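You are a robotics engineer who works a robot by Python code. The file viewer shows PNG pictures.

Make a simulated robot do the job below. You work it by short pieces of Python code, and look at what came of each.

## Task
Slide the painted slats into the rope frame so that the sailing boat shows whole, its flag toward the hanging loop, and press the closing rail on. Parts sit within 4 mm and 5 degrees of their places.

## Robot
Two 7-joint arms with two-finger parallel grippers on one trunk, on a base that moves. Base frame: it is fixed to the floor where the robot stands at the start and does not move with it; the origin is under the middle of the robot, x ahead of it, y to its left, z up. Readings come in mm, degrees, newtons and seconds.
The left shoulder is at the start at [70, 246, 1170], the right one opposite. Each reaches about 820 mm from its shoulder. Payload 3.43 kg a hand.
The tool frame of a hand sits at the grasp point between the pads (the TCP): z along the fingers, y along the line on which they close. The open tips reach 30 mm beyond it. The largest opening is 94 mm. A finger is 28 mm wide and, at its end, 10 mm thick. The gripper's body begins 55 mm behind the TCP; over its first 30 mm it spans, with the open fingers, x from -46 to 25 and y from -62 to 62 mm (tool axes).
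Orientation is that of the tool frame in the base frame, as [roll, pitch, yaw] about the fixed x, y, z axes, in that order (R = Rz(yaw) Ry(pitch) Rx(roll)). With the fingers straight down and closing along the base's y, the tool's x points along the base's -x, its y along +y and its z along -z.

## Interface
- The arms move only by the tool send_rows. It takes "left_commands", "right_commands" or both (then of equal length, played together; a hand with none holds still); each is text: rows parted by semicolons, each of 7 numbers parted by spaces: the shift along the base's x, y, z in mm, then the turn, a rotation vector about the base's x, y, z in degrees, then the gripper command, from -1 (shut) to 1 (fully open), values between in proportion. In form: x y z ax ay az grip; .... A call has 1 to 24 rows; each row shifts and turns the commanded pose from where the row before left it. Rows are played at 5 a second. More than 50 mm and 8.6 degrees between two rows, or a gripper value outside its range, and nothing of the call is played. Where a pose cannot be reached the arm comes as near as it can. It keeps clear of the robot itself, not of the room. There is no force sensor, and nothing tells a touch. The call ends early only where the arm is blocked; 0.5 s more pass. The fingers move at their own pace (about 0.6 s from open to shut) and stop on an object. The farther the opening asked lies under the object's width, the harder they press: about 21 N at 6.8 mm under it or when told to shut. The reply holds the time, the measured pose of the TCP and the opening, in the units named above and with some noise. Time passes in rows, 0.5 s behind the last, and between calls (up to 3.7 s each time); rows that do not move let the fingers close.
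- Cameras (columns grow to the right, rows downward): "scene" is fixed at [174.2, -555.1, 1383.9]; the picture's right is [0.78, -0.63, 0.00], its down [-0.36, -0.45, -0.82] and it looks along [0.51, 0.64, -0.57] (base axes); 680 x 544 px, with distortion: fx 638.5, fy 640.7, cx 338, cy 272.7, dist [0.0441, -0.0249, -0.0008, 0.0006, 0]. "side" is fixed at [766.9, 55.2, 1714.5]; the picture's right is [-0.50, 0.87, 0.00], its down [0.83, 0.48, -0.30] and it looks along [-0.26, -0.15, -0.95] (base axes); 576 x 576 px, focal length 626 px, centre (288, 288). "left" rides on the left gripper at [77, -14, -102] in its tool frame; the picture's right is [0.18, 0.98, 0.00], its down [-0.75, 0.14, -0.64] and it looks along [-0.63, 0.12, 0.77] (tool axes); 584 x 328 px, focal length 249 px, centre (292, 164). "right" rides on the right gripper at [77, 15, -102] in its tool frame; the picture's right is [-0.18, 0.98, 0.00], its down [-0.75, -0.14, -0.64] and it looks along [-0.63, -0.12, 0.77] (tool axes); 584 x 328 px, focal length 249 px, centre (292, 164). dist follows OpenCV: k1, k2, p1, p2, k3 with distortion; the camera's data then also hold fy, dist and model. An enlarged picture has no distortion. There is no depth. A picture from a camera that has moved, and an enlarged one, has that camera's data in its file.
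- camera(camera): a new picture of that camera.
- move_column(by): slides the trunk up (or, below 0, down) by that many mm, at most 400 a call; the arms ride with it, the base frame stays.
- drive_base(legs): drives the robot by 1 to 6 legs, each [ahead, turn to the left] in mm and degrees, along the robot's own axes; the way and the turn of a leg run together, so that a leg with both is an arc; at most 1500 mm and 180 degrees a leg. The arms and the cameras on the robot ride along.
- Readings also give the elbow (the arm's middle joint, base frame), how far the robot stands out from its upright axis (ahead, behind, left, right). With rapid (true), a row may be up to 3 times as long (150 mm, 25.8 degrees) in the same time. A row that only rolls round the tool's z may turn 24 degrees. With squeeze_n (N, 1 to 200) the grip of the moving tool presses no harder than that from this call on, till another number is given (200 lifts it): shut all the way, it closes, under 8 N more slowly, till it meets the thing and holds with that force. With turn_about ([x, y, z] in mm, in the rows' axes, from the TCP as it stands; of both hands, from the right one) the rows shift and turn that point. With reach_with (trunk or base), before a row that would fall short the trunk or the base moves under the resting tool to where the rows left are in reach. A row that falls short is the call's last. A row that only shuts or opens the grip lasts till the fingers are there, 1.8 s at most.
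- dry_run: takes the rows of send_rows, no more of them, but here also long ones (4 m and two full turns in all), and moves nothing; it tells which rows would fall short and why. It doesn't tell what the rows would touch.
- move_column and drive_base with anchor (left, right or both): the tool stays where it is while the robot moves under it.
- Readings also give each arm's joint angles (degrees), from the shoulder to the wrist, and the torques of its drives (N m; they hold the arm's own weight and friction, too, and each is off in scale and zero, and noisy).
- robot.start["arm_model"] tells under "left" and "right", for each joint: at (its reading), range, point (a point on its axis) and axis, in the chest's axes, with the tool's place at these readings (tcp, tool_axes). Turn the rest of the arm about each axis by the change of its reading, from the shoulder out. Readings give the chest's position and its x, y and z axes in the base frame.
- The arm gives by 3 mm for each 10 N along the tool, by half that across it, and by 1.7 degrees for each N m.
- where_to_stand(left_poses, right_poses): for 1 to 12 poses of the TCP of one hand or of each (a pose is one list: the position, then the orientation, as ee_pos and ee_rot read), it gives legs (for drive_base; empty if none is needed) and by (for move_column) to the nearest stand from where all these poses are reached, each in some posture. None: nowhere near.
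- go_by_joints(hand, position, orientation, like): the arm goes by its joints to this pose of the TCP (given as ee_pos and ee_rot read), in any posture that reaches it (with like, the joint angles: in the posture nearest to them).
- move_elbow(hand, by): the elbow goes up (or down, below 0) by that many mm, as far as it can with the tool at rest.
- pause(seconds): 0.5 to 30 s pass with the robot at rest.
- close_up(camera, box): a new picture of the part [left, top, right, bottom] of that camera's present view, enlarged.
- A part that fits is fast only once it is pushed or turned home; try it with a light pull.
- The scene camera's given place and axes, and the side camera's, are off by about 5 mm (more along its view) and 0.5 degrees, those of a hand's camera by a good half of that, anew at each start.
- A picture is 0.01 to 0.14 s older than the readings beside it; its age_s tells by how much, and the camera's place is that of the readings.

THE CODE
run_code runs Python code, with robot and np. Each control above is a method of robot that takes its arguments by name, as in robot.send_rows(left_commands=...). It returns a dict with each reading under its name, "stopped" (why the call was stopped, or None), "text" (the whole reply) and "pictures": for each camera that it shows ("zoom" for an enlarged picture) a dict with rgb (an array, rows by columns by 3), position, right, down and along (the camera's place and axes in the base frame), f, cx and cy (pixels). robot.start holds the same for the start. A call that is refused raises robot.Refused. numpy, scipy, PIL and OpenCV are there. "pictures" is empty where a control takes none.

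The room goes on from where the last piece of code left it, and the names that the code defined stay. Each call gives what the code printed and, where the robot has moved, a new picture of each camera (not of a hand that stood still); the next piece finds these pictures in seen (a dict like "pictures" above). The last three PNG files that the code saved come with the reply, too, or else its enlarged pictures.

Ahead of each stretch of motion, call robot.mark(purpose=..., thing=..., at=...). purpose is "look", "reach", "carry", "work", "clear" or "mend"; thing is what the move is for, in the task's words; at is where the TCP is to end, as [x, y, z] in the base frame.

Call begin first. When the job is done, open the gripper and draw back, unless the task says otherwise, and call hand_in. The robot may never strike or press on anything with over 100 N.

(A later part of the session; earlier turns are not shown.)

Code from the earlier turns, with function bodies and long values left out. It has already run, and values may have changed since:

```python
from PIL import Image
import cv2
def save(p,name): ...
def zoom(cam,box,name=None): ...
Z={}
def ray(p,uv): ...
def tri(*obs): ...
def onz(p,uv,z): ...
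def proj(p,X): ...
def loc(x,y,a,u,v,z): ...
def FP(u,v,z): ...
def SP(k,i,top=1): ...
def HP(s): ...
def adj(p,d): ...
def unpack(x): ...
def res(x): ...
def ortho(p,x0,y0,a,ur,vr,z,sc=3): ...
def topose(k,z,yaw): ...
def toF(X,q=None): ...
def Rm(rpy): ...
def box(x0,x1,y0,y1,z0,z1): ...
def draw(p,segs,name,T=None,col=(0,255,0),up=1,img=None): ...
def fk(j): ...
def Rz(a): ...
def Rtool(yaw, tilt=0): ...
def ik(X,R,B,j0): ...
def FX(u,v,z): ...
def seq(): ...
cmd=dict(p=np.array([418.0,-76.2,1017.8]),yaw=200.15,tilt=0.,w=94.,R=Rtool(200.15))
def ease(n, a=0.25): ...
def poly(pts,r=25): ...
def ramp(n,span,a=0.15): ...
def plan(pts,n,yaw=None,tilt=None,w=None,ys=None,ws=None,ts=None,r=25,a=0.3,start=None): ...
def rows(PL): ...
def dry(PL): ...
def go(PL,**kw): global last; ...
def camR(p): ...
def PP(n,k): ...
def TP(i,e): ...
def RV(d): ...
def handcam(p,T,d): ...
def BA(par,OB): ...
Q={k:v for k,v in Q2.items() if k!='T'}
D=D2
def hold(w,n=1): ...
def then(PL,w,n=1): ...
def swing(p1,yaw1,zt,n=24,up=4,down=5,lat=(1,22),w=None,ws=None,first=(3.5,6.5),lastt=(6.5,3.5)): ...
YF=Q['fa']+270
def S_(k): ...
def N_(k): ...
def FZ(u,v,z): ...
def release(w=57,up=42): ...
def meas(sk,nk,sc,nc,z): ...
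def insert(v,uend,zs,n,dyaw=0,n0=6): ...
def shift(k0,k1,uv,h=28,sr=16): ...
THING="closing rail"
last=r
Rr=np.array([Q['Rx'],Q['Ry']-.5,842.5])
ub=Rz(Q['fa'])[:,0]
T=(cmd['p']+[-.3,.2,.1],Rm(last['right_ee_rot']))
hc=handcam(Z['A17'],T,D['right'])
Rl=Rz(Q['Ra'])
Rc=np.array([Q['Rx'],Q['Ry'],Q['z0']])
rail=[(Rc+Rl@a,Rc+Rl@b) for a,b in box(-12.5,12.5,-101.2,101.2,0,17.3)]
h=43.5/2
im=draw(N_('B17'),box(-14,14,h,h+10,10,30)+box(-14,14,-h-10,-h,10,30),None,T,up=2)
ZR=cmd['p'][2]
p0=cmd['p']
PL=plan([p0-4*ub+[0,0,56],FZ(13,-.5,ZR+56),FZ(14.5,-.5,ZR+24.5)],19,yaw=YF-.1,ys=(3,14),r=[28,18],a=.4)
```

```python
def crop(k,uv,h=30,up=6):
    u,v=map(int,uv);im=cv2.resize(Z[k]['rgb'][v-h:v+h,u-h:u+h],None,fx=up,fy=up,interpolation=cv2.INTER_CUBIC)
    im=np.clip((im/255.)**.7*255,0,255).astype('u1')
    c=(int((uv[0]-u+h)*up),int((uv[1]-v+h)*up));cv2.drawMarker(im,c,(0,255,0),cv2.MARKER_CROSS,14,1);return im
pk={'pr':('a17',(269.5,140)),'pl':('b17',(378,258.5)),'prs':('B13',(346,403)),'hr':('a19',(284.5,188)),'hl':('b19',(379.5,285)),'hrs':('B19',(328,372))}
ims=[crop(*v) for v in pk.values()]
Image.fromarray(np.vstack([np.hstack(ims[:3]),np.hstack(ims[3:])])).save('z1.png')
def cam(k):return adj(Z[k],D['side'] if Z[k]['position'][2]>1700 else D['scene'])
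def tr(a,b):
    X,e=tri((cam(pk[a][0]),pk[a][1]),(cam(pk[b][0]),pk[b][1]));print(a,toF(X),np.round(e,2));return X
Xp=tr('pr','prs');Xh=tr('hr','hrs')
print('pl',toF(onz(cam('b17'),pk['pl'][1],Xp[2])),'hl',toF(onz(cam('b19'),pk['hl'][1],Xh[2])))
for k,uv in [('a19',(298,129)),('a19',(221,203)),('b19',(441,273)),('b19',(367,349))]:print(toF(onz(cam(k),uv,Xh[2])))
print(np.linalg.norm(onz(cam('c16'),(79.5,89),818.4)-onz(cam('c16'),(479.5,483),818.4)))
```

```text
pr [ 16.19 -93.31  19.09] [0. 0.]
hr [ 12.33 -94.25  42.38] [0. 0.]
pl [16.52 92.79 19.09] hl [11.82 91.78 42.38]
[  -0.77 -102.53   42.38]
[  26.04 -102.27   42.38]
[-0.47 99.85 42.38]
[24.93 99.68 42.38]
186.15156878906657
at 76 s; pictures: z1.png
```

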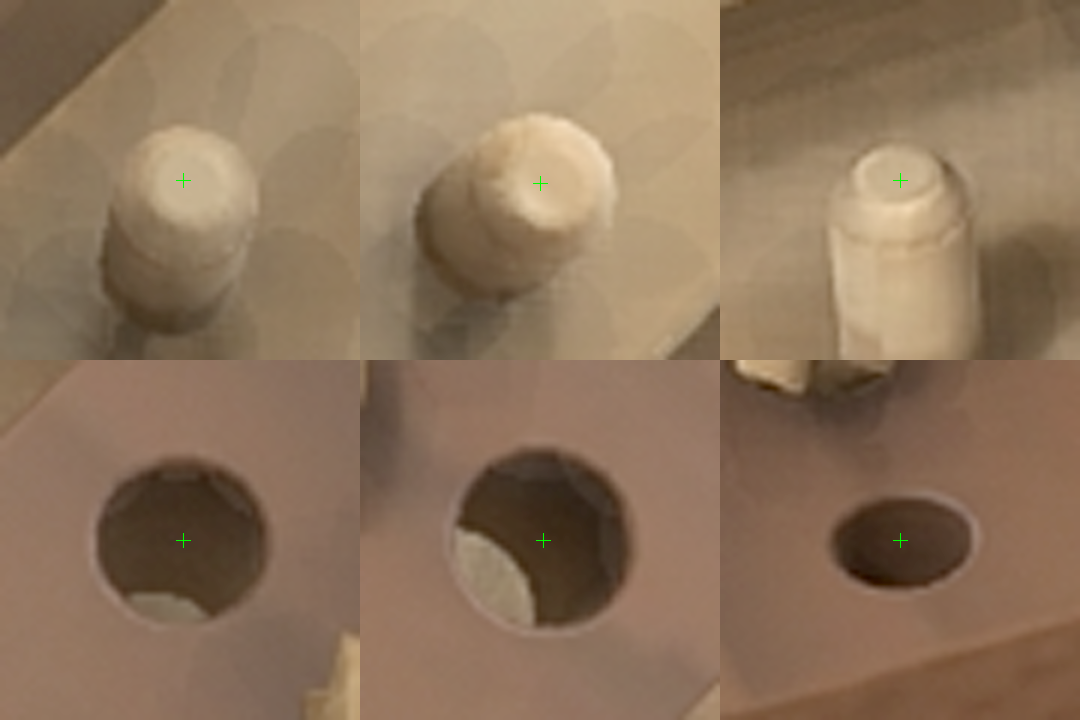

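```python
uR,vR=14.5+4.2,-.5+1.05
PL=plan([FZ(uR,vR,ZR+21)],3,yaw=cmd['yaw']-.2,a=.4)
r=go(PL)
Z['B20']=zoom('scene',[215,260,335,385],'z3.png')
Z['a20']=zoom('side',[285,250,381,346],'z1.png')
Z['b20']=zoom('side',[365,325,461,421],'z2.png')
def track(k0,k1,uv):
    d,sc=shift(k0,k1,uv,h=20,sr=30);print(k1,np.array(uv)+d,round(float(sc),2));return (k1,tuple(np.array(uv)+d))
pk['hr2']=track('a19','a20',pk['hr'][1]);pk['hl2']=track('b19','b20',pk['hl'][1]);pk['hrs2']=track('B19','B20',pk['hrs'][1])
Xh=tr('hr2','hrs2');print('hl',toF(onz(cam('b20'),pk['hl2'][1],Xh[2])))
```

```text
t 76.5 stopped None pos [515.5, 62.1, 862.9] rot [179.8, -0.1, -105.5] w 25.4 
 err [-3.68 -0.12 -0.4 ] rot err [-0.04  0.22  0.16] 
 j [121.1, 32.3, 48.4, 116.8, -55.4, -69.0, 34.9] tq [12.83, 0.36, 6.13, -3.02, -0.12, -0.09, 0.16] chest [78.9, 28.1, 1105.0] []
{'position': array([ 174.2, -555.1, 1383.9]), 'right': array([ 0.78, -0.63,  0.  ]), 'down': array([-0.36, -0.45, -0.82]), 'along': array([ 0.51,  0.64, -0.57]), 'f': 2796.8, 'cx': 615.3, 'cy': 55.5, 'age_s': 0.064} (545, 680, 3)
{'position': array([ 766.9,   55.2, 1714.5]), 'right': array([-0.5 ,  0.87,  0.  ]), 'down': array([ 0.83,  0.48, -0.3 ]), 'along': array([-0.26, -0.15, -0.95]), 'f': 3754.6, 'cx': 18.0, 'cy': 228.0, 'age_s': 0.055} (576, 576, 3)
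{'position': array([ 766.9,   55.2, 1714.5]), 'right': array([-0.5 ,  0.87,  0.  ]), 'down': array([ 0.83,  0.48, -0.3 ]), 'along': array([-0.26, -0.15, -0.95]), 'f': 3754.6, 'cx': -462.0, 'cy': -222.0, 'age_s': 0.055} (576, 576, 3)
a20 [275.61 205.83] 0.99
b20 [364.91 305.62] 0.95
B20 [339.95 376.25] 0.99
hr2 [ 16.04 -93.25  38.56] [0.01 0.01]
hl [16.75 92.78 38.56]
at 77 s; pictures: scene, right, side, z3.png, z1.png, z2.png
```

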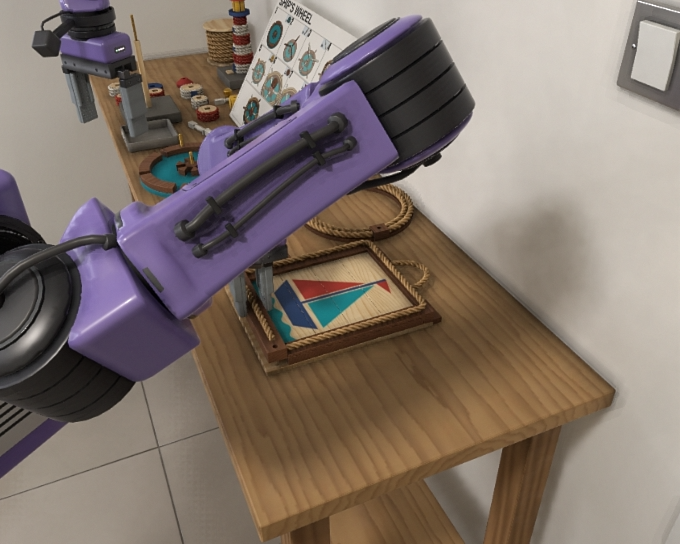

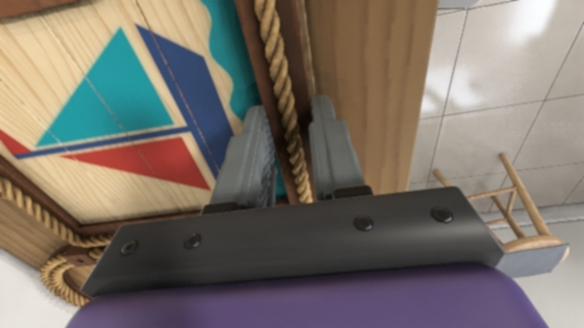

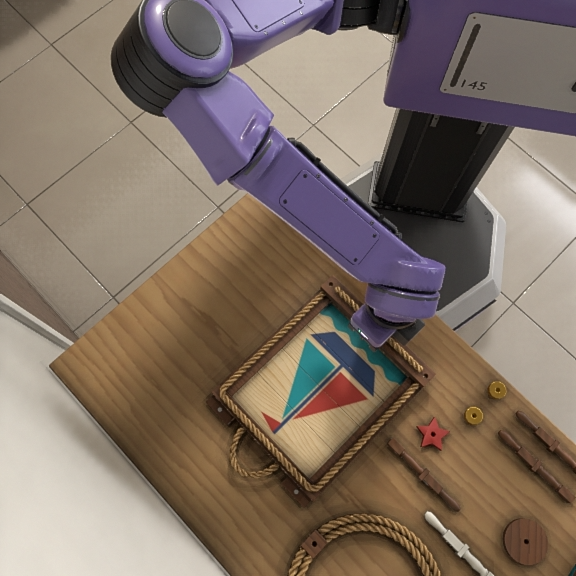

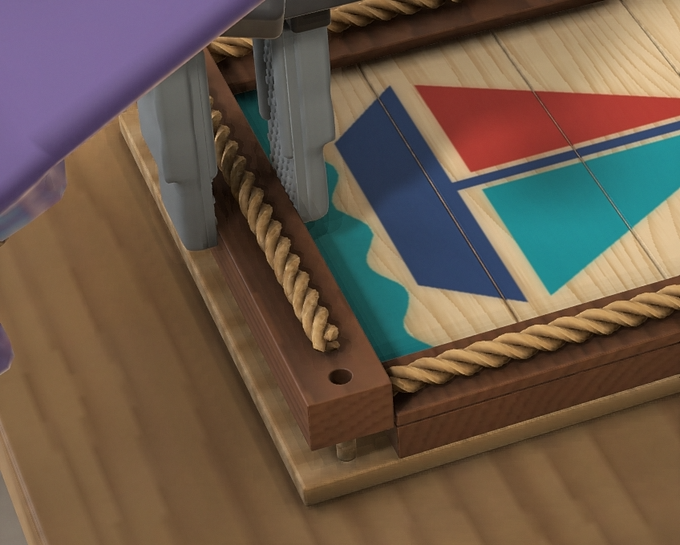

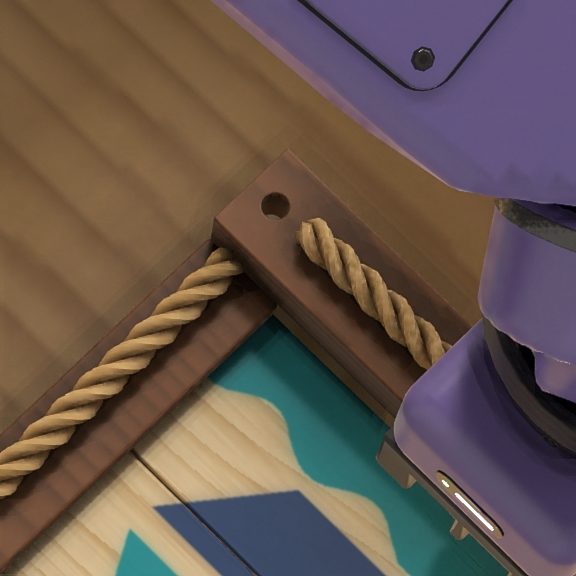

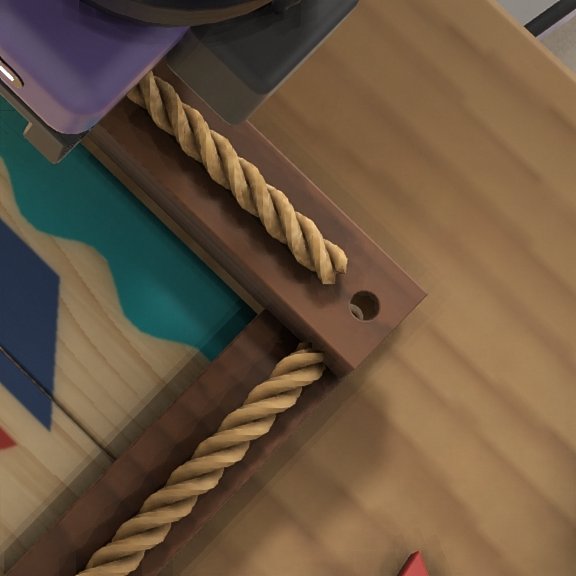

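```python
robot.mark(purpose="work",thing=THING,at=list(FZ(uR,vR,ZR+7)))
PL=plan([FZ(uR,vR,ZR+3.5)],7,a=.3)
r=go(PL)
def railcheck(n):
    Z['B'+n]=zoom('scene',[215,260,335,385],'z3.png')
    Z['a'+n]=zoom('side',[285,250,381,346],'z1.png')
    Z['b'+n]=zoom('side',[365,325,461,421],'z2.png')
railcheck('21')
```

```text
t 78.1 stopped None pos [515.1, 63.7, 850.1] rot [-180.0, 0.0, -105.3] w 25.4 
 err [-4.08  1.48  4.3 ] rot err [-0.   -0.    0.36] 
 j [119.6, 31.4, 47.4, 116.3, -57.8, -66.9, 35.1] tq [9.58, -0.28, 2.21, -2.71, -0.44, -0.28, 0.02] chest [76.2, 29.0, 1105.6] []
{'position': array([ 174.2, -555.1, 1383.9]), 'right': array([ 0.78, -0.63,  0.  ]), 'down': array([-0.36, -0.45, -0.82]), 'along': array([ 0.51,  0.64, -0.57]), 'f': 2796.8, 'cx': 615.3, 'cy': 55.5, 'age_s': 0.069} (545, 680, 3)
{'position': array([ 766.9,   55.2, 1714.5]), 'right': array([-0.5 ,  0.87,  0.  ]), 'down': array([ 0.83,  0.48, -0.3 ]), 'along': array([-0.26, -0.15, -0.95]), 'f': 3754.6, 'cx': 18.0, 'cy': 228.0, 'age_s': 0.059} (576, 576, 3)
{'position': array([ 766.9,   55.2, 1714.5]), 'right': array([-0.5 ,  0.87,  0.  ]), 'down': array([ 0.83,  0.48, -0.3 ]), 'along': array([-0.26, -0.15, -0.95]), 'f': 3754.6, 'cx': -462.0, 'cy': -222.0, 'age_s': 0.059} (576, 576, 3)
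at 78 s; pictures: scene, right, side, z3.png, z1.png, z2.png
```

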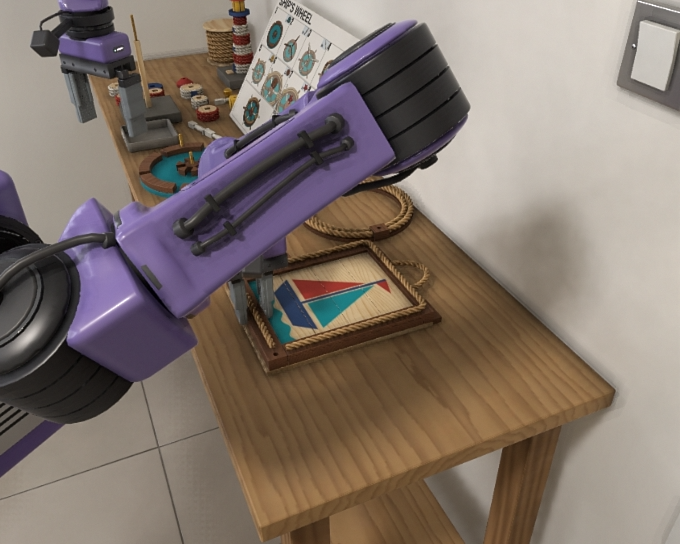

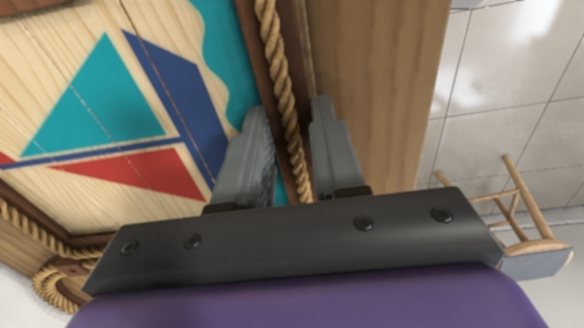

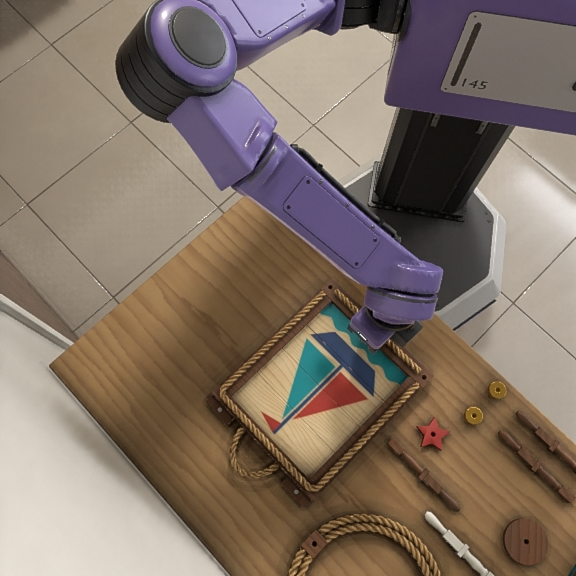

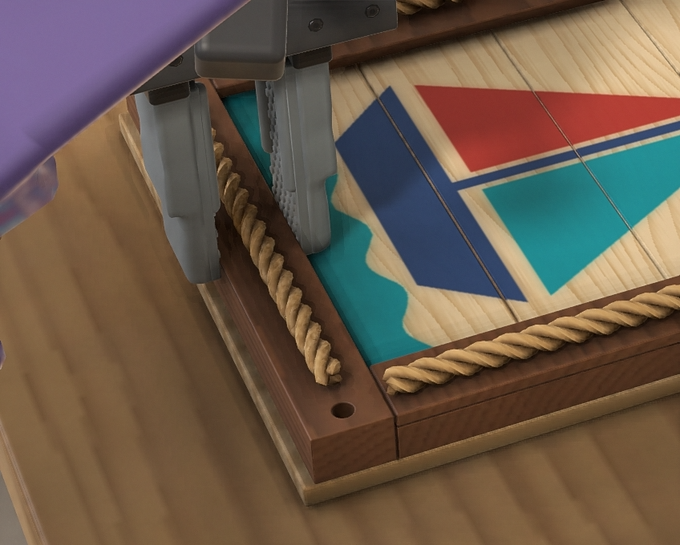

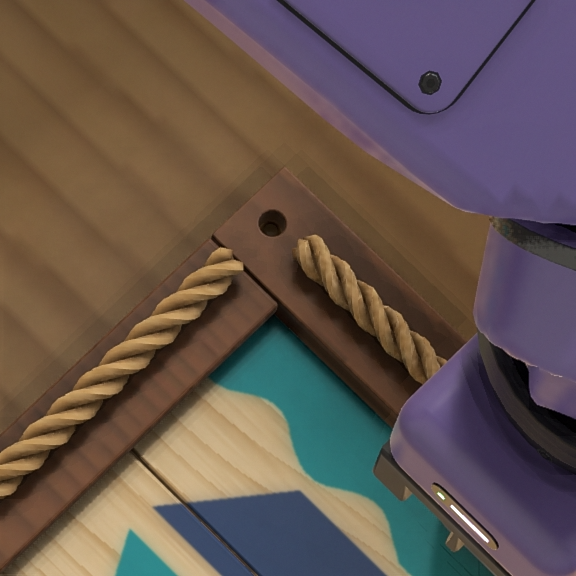

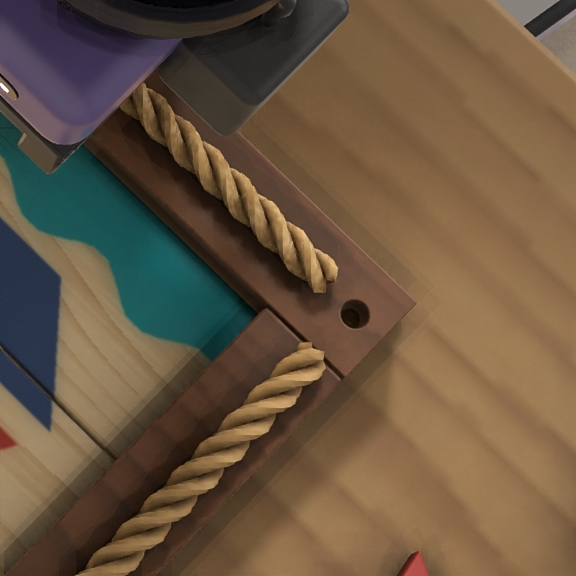

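```python
def t2(k0,k1,uv,guess):
    a=cv2.cvtColor(Z[k0]['rgb'],cv2.COLOR_RGB2GRAY).astype('f4');b=cv2.cvtColor(Z[k1]['rgb'],cv2.COLOR_RGB2GRAY).astype('f4')
    h=20;sr=14;u,v=map(int,uv);U_,V_=map(int,guess)
    m=cv2.matchTemplate(b[V_-h-sr:V_+h+sr,U_-h-sr:U_+h+sr],a[v-h:v+h,u-h:u+h],cv2.TM_CCOEFF_NORMED);j,i=np.unravel_index(m.argmax(),m.shape)
    sub=lambda a_,b_,c_:.5*(a_-c_)/(a_-2*b_+c_)
    o=np.array([U_+i+sub(*m[j,i-1:i+2])-sr+uv[0]-u,V_+j+sub(*m[j-1:j+2,i])-sr+uv[1]-v]);print(k1,o,round(float(m.max()),2));return (k1,tuple(o))
def railpos(n):
    pk['hr3']=t2('a19','a'+n,pk['hr'][1],(272,223));pk['hl3']=t2('b19','b'+n,pk['hl'][1],(355,314));pk['hrs3']=t2('B19','B'+n,pk['hrs'][1],(343,410))
    Xh=tr('hr3','hrs3');print('hl',toF(onz(cam('b'+n),pk['hl3'][1],Xh[2])))
railpos('21')
Z['B21z']=zoom('scene',[255,325,315,380],'z1.png')
Z['B21f']=zoom('scene',[235,280,295,335],'z2.png')
Z['A21']=zoom('right',[200,60,400,172],'z3.png')
```

```text
a21 [272.6  223.33] 0.96
b21 [353.68 315.32] 0.81
B21 [342.49 409.9 ] 0.98
hr3 [ 16.05 -92.94  25.15] [0.02 0.02]
hl [16.65 92.99 25.15]
{'position': array([ 174.2, -555.1, 1383.9]), 'right': array([ 0.78, -0.63,  0.  ]), 'down': array([-0.36, -0.45, -0.82]), 'along': array([ 0.51,  0.64, -0.57]), 'f': 6365.8, 'cx': 867.9, 'cy': -519.7, 'age_s': 0.069} (545, 680, 3)
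{'position': array([ 174.2, -555.1, 1383.9]), 'right': array([ 0.78, -0.63,  0.  ]), 'down': array([-0.36, -0.45, -0.82]), 'along': array([ 0.51,  0.64, -0.57]), 'f': 6356.5, 'cx': 1065.8, 'cy': -72.8, 'age_s': 0.069} (545, 680, 3)
{'position': array([480.6,  -9.2, 951.2]), 'right': array([-0.9 ,  0.44, -0.  ]), 'down': array([0.34, 0.69, 0.64]), 'along': array([ 0.28,  0.58, -0.77]), 'f': 727.8, 'cx': 268.6, 'cy': 304.2, 'age_s': 0.046} (328, 584, 3)
at 78 s; pictures: z1.png, z2.png, z3.png
```

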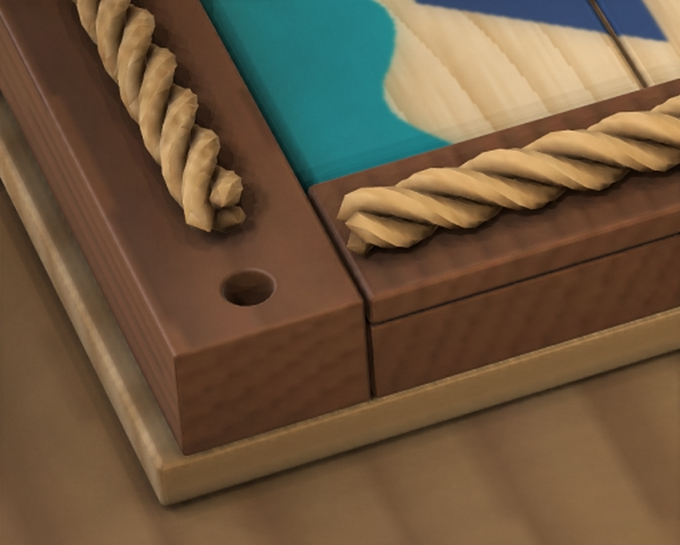

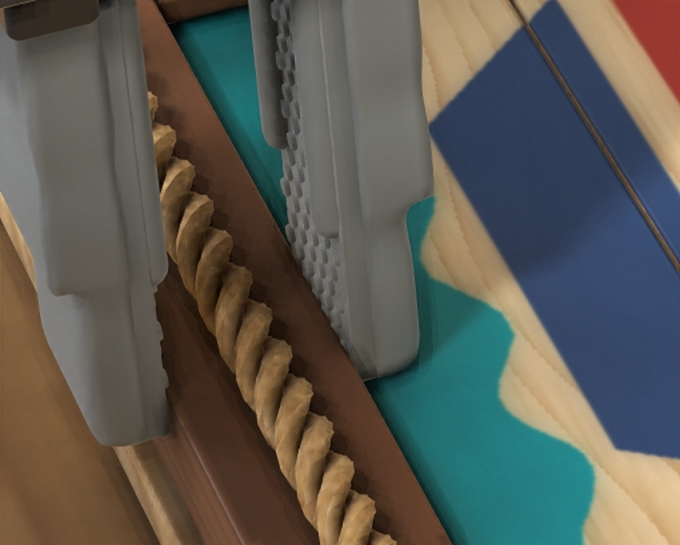

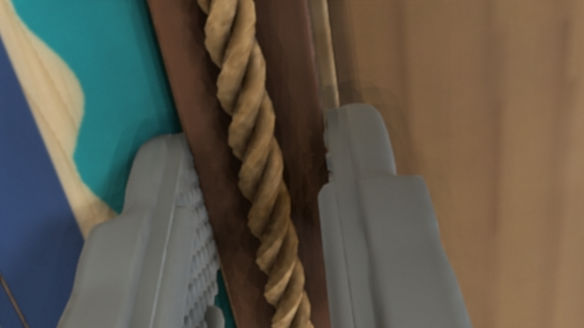

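```python
r=go(plan([FZ(uR,vR,ZR-0.3)],3,a=.4))
print('after press');Z['B22']=zoom('scene',[215,260,335,385]);Z['a22']=zoom('side',[285,250,381,346]);Z['b22']=zoom('side',[365,325,461,421]);railpos('22')
Z['B22f']=zoom('scene',[235,280,295,335],'z0.png')
r=go(plan([FZ(uR,vR,ZR+11.5)],5,a=.4))
Z['B23']=zoom('scene',[215,260,335,385],'z3.png');Z['a23']=zoom('side',[285,250,381,346]);Z['b23']=zoom('side',[365,325,461,421],'z2.png');railpos('23')
Z['B23z']=zoom('scene',[255,325,315,380],'z1.png')
```

```text
t 78.8 stopped None pos [515.1, 63.7, 850.1] rot [-180.0, 0.0, -105.3] w 24.8 
 err [-4.08  1.48  8.1 ] rot err [-0.   -0.    0.36] 
 j [119.6, 31.3, 47.4, 116.1, -57.7, -66.9, 35.0] tq [6.3, -1.59, 1.35, -1.62, -0.29, 0.16, 0.1] chest [77.0, 29.0, 1105.6] []
after press
{'position': array([ 174.2, -555.1, 1383.9]), 'right': array([ 0.78, -0.63,  0.  ]), 'down': array([-0.36, -0.45, -0.82]), 'along': array([ 0.51,  0.64, -0.57]), 'f': 2796.8, 'cx': 615.3, 'cy': 55.5, 'age_s': 0.104} (545, 680, 3)
{'position': array([ 766.9,   55.2, 1714.5]), 'right': array([-0.5 ,  0.87,  0.  ]), 'down': array([ 0.83,  0.48, -0.3 ]), 'along': array([-0.26, -0.15, -0.95]), 'f': 3754.6, 'cx': 18.0, 'cy': 228.0, 'age_s': 0.095} (576, 576, 3)
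{'position': array([ 766.9,   55.2, 1714.5]), 'right': array([-0.5 ,  0.87,  0.  ]), 'down': array([ 0.83,  0.48, -0.3 ]), 'along': array([-0.26, -0.15, -0.95]), 'f': 3754.6, 'cx': -462.0, 'cy': -222.0, 'age_s': 0.095} (576, 576, 3)
a22 [272.67 223.31] 0.96
b22 [353.69 315.34] 0.81
B22 [342.44 409.95] 0.98
hr3 [ 16.03 -92.93  25.14] [0.02 0.02]
hl [16.64 93.   25.14]
{'position': array([ 174.2, -555.1, 1383.9]), 'right': array([ 0.78, -0.63,  0.  ]), 'down': array([-0.36, -0.45, -0.82]), 'along': array([ 0.51,  0.64, -0.57]), 'f': 6356.5, 'cx': 1065.8, 'cy': -72.8, 'age_s': 0.104} (545, 680, 3)
t 80.0 stopped None pos [515.6, 63.4, 851.7] rot [179.7, -0.1, -105.6] w 24.8 
 err [-3.58  1.18 -2.1 ] rot err [-0.02  0.32  0.06] 
 j [120.2, 31.5, 47.3, 116.5, -57.0, -66.9, 34.7] tq [14.74, 0.76, 6.37, -3.21, -0.14, -0.66, 0.11] chest [78.3, 29.1, 1105.3] []
{'position': array([ 174.2, -555.1, 1383.9]), 'right': array([ 0.78, -0.63,  0.  ]), 'down': array([-0.36, -0.45, -0.82]), 'along': array([ 0.51,  0.64, -0.57]), 'f': 2796.8, 'cx': 615.3, 'cy': 55.5, 'age_s': 0.041} (545, 680, 3)
{'position': array([ 766.9,   55.2, 1714.5]), 'right': array([-0.5 ,  0.87,  0.  ]), 'down': array([ 0.83,  0.48, -0.3 ]), 'along': array([-0.26, -0.15, -0.95]), 'f': 3754.6, 'cx': 18.0, 'cy': 228.0, 'age_s': 0.098} (576, 576, 3)
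{'position': array([ 766.9,   55.2, 1714.5]), 'right': array([-0.5 ,  0.87,  0.  ]), 'down': array([ 0.83,  0.48, -0.3 ]), 'along': array([-0.26, -0.15, -0.95]), 'f': 3754.6, 'cx': -462.0, 'cy': -222.0, 'age_s': 0.098} (576, 576, 3)
a23 [272.77 221.82] 0.96
b23 [354.71 314.44] 0.81
B23 [342.5  405.99] 0.98
hr3 [ 16.15 -92.93  26.65] [0.02 0.02]
hl [16.73 92.96 26.65]
{'position': array([ 174.2, -555.1, 1383.9]), 'right': array([ 0.78, -0.63,  0.  ]), 'down': array([-0.36, -0.45, -0.82]), 'along': array([ 0.51,  0.64, -0.57]), 'f': 6365.8, 'cx': 867.9, 'cy': -519.7, 'age_s': 0.041} (545, 680, 3)
at 80 s; pictures: scene, side, z3.png, z2.png, z1.png
```

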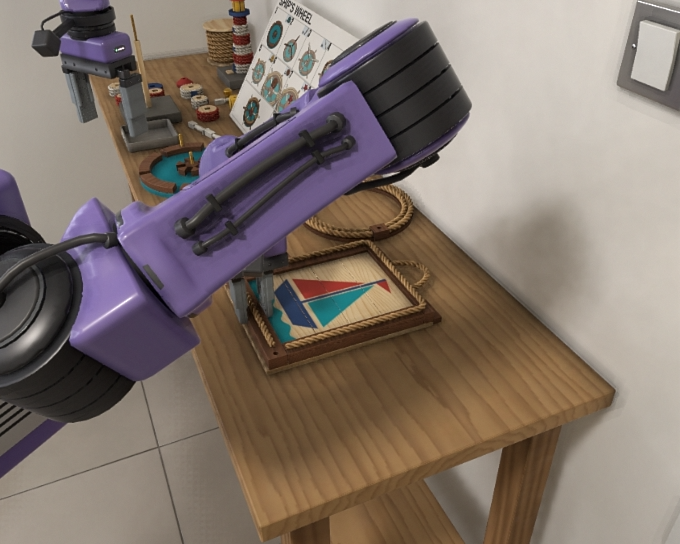

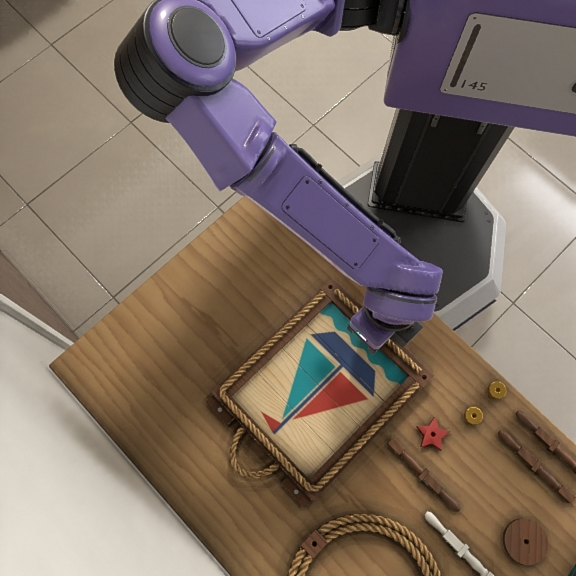

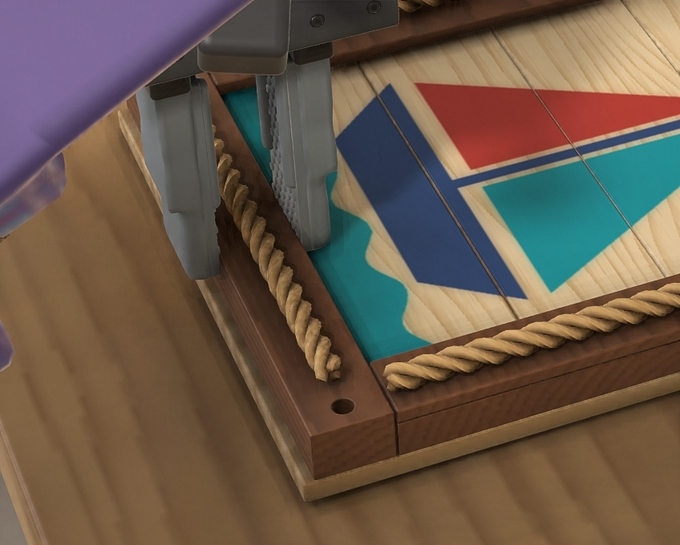

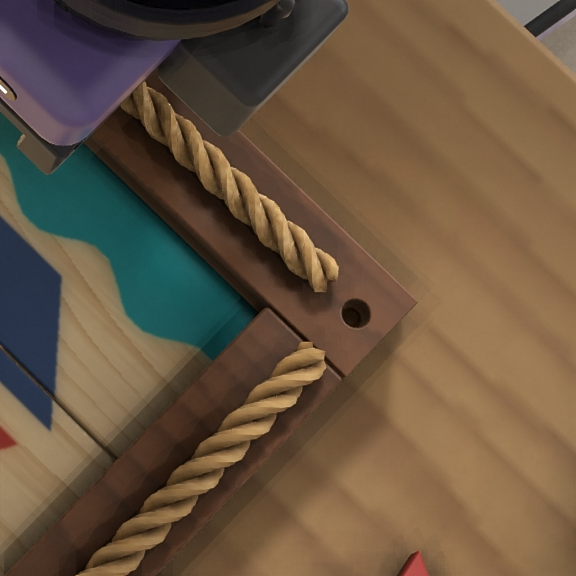

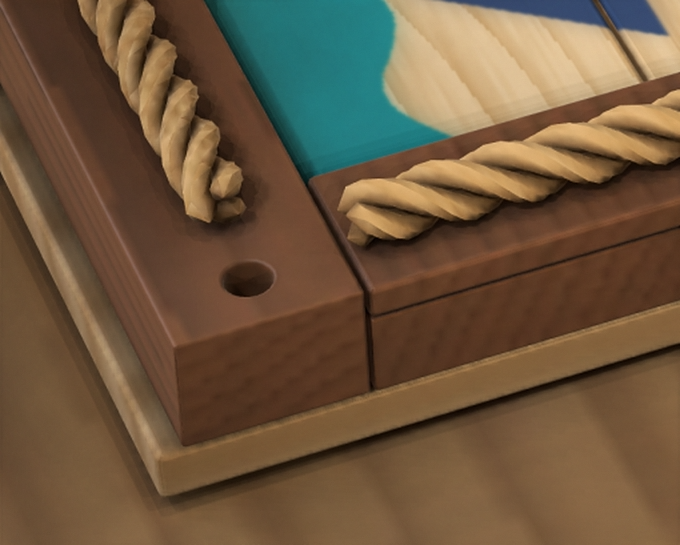

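```python
r=go(plan([FZ(uR,vR,ZR+6.5)],3,a=.4))
end=FZ(-25,0,960)
robot.mark(purpose="clear",thing=THING,at=list(end))
PL=hold(40,1)
PL+=plan([FZ(uR,vR,900),end],7,w=94,ws=(2,6),start=PL[-1],r=30,a=.4)
dry(PL)
r=go(PL)
Z['fin']=zoom('side',[195,265,455,525],'z1.png')
Z['B24']=zoom('scene',[215,260,335,385],'z3.png');Z['a24']=zoom('side',[285,250,381,346]);Z['b24']=zoom('side',[365,325,461,421]);railpos('24')
im=ortho(S_('fin'),Q['fx'],Q['fy'],Q['fa'],(-15,300),(-125,125),Q['z0']+18.2,3)
Image.fromarray(im).save('z2.png')
```

```text
t 80.8 stopped None pos [517.1, 62.3, 849.8] rot [179.8, -0.2, -105.6] w 24.8 
 err [-2.08  0.08  1.  ] rot err [-0.14  0.25  0.06] 
 j [119.9, 31.4, 47.1, 116.3, -57.3, -66.7, 34.6] tq [12.47, -0.52, 4.89, -2.87, -0.47, -0.27, 0.17] chest [77.9, 29.7, 1105.7] []
every row is in reach
t 83.1 stopped None pos [474.9, 73.4, 960.4] rot [179.9, 0.0, -105.6] w 94.2 
 err [-1.99  0.14  0.4 ] rot err [0.03 0.1  0.06] 
 j [134.1, 32.8, 54.8, 122.4, -39.3, -78.3, 39.8] tq [10.98, -0.67, 6.41, -4.27, 0.11, -0.04, -0.03] chest [78.8, 28.5, 1105.0] []
{'position': array([ 766.9,   55.2, 1714.5]), 'right': array([-0.5 ,  0.87,  0.  ]), 'down': array([ 0.83,  0.48, -0.3 ]), 'along': array([-0.26, -0.15, -0.95]), 'f': 1386.3, 'cx': 206.0, 'cy': 51.0, 'age_s': 0.091} (576, 576, 3)
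{'position': array([ 174.2, -555.1, 1383.9]), 'right': array([ 0.78, -0.63,  0.  ]), 'down': array([-0.36, -0.45, -0.82]), 'along': array([ 0.51,  0.64, -0.57]), 'f': 2796.8, 'cx': 615.3, 'cy': 55.5, 'age_s': 0.1} (545, 680, 3)
{'position': array([ 766.9,   55.2, 1714.5]), 'right': array([-0.5 ,  0.87,  0.  ]), 'down': array([ 0.83,  0.48, -0.3 ]), 'along': array([-0.26, -0.15, -0.95]), 'f': 3754.6, 'cx': 18.0, 'cy': 228.0, 'age_s': 0.091} (576, 576, 3)
{'position': array([ 766.9,   55.2, 1714.5]), 'right': array([-0.5 ,  0.87,  0.  ]), 'down': array([ 0.83,  0.48, -0.3 ]), 'along': array([-0.26, -0.15, -0.95]), 'f': 3754.6, 'cx': -462.0, 'cy': -222.0, 'age_s': 0.091} (576, 576, 3)
a24 [270.97 223.01] 0.96
b24 [351.79 314.93] 0.79
B24 [343.75 410.68] 0.98
hr3 [ 16.28 -93.3   25.07] [0. 0.]
hl [16.88 92.62 25.07]
at 83 s; pictures: scene, right, side, z1.png, z3.png, z2.png
```

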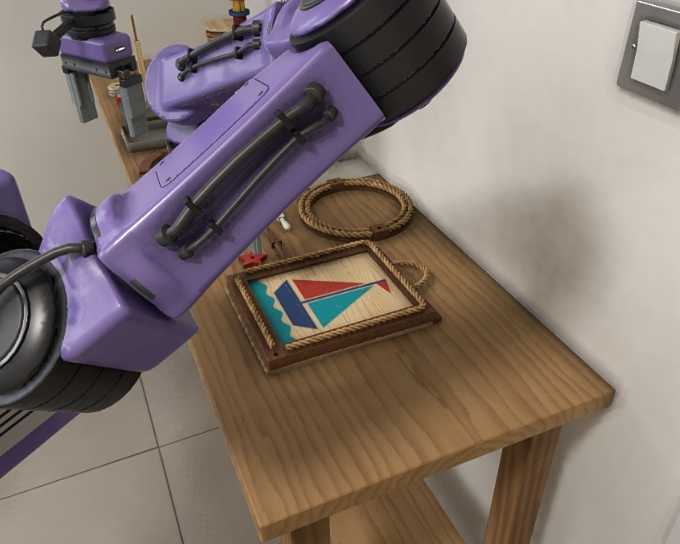

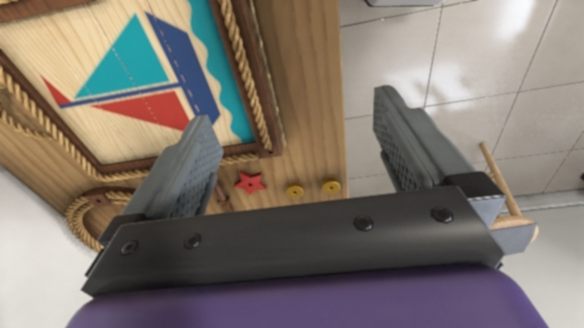

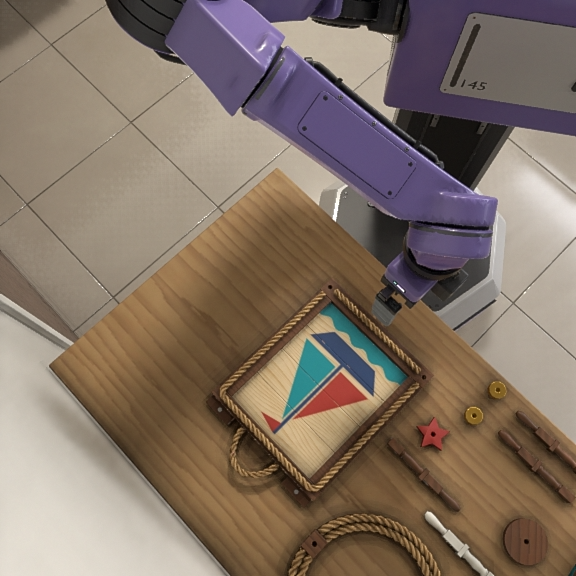

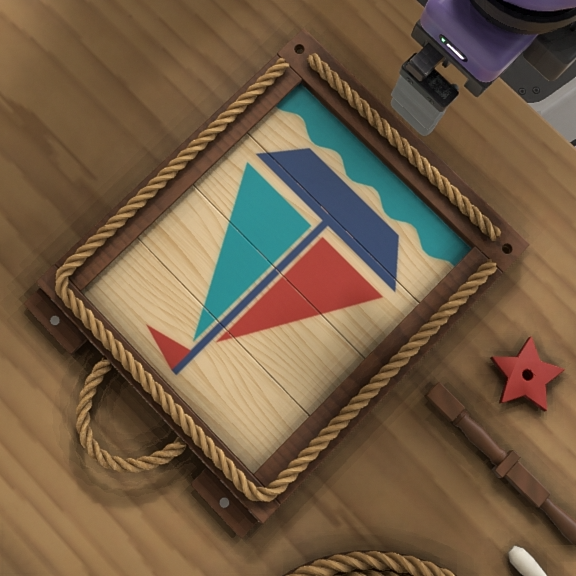

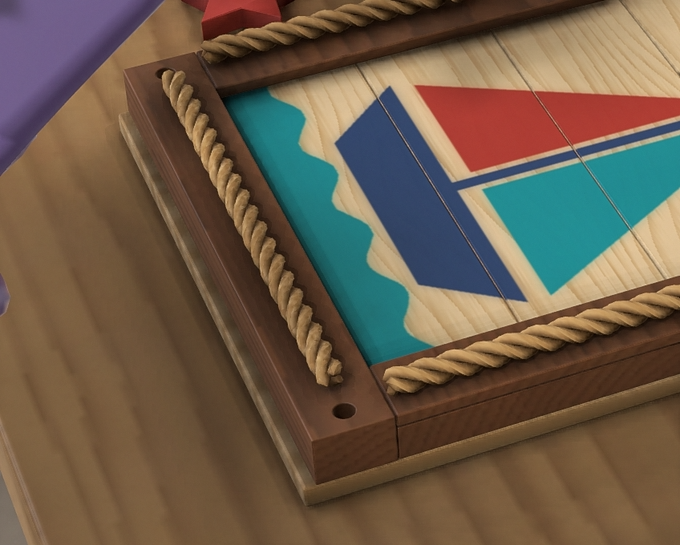

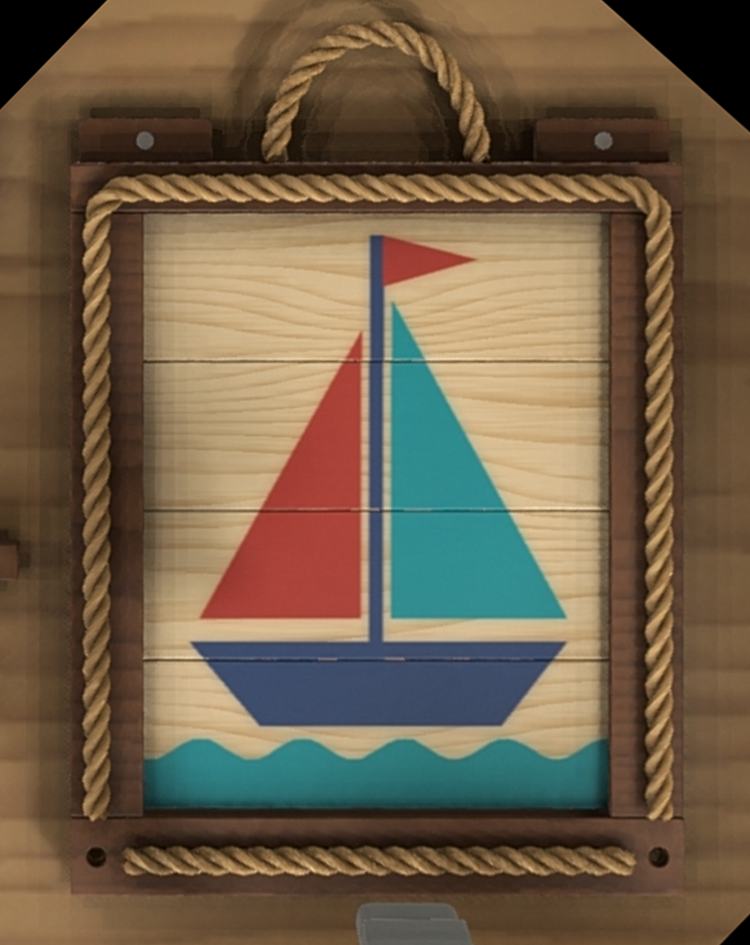

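Request:
hand_in()

```text
Handed in.
```

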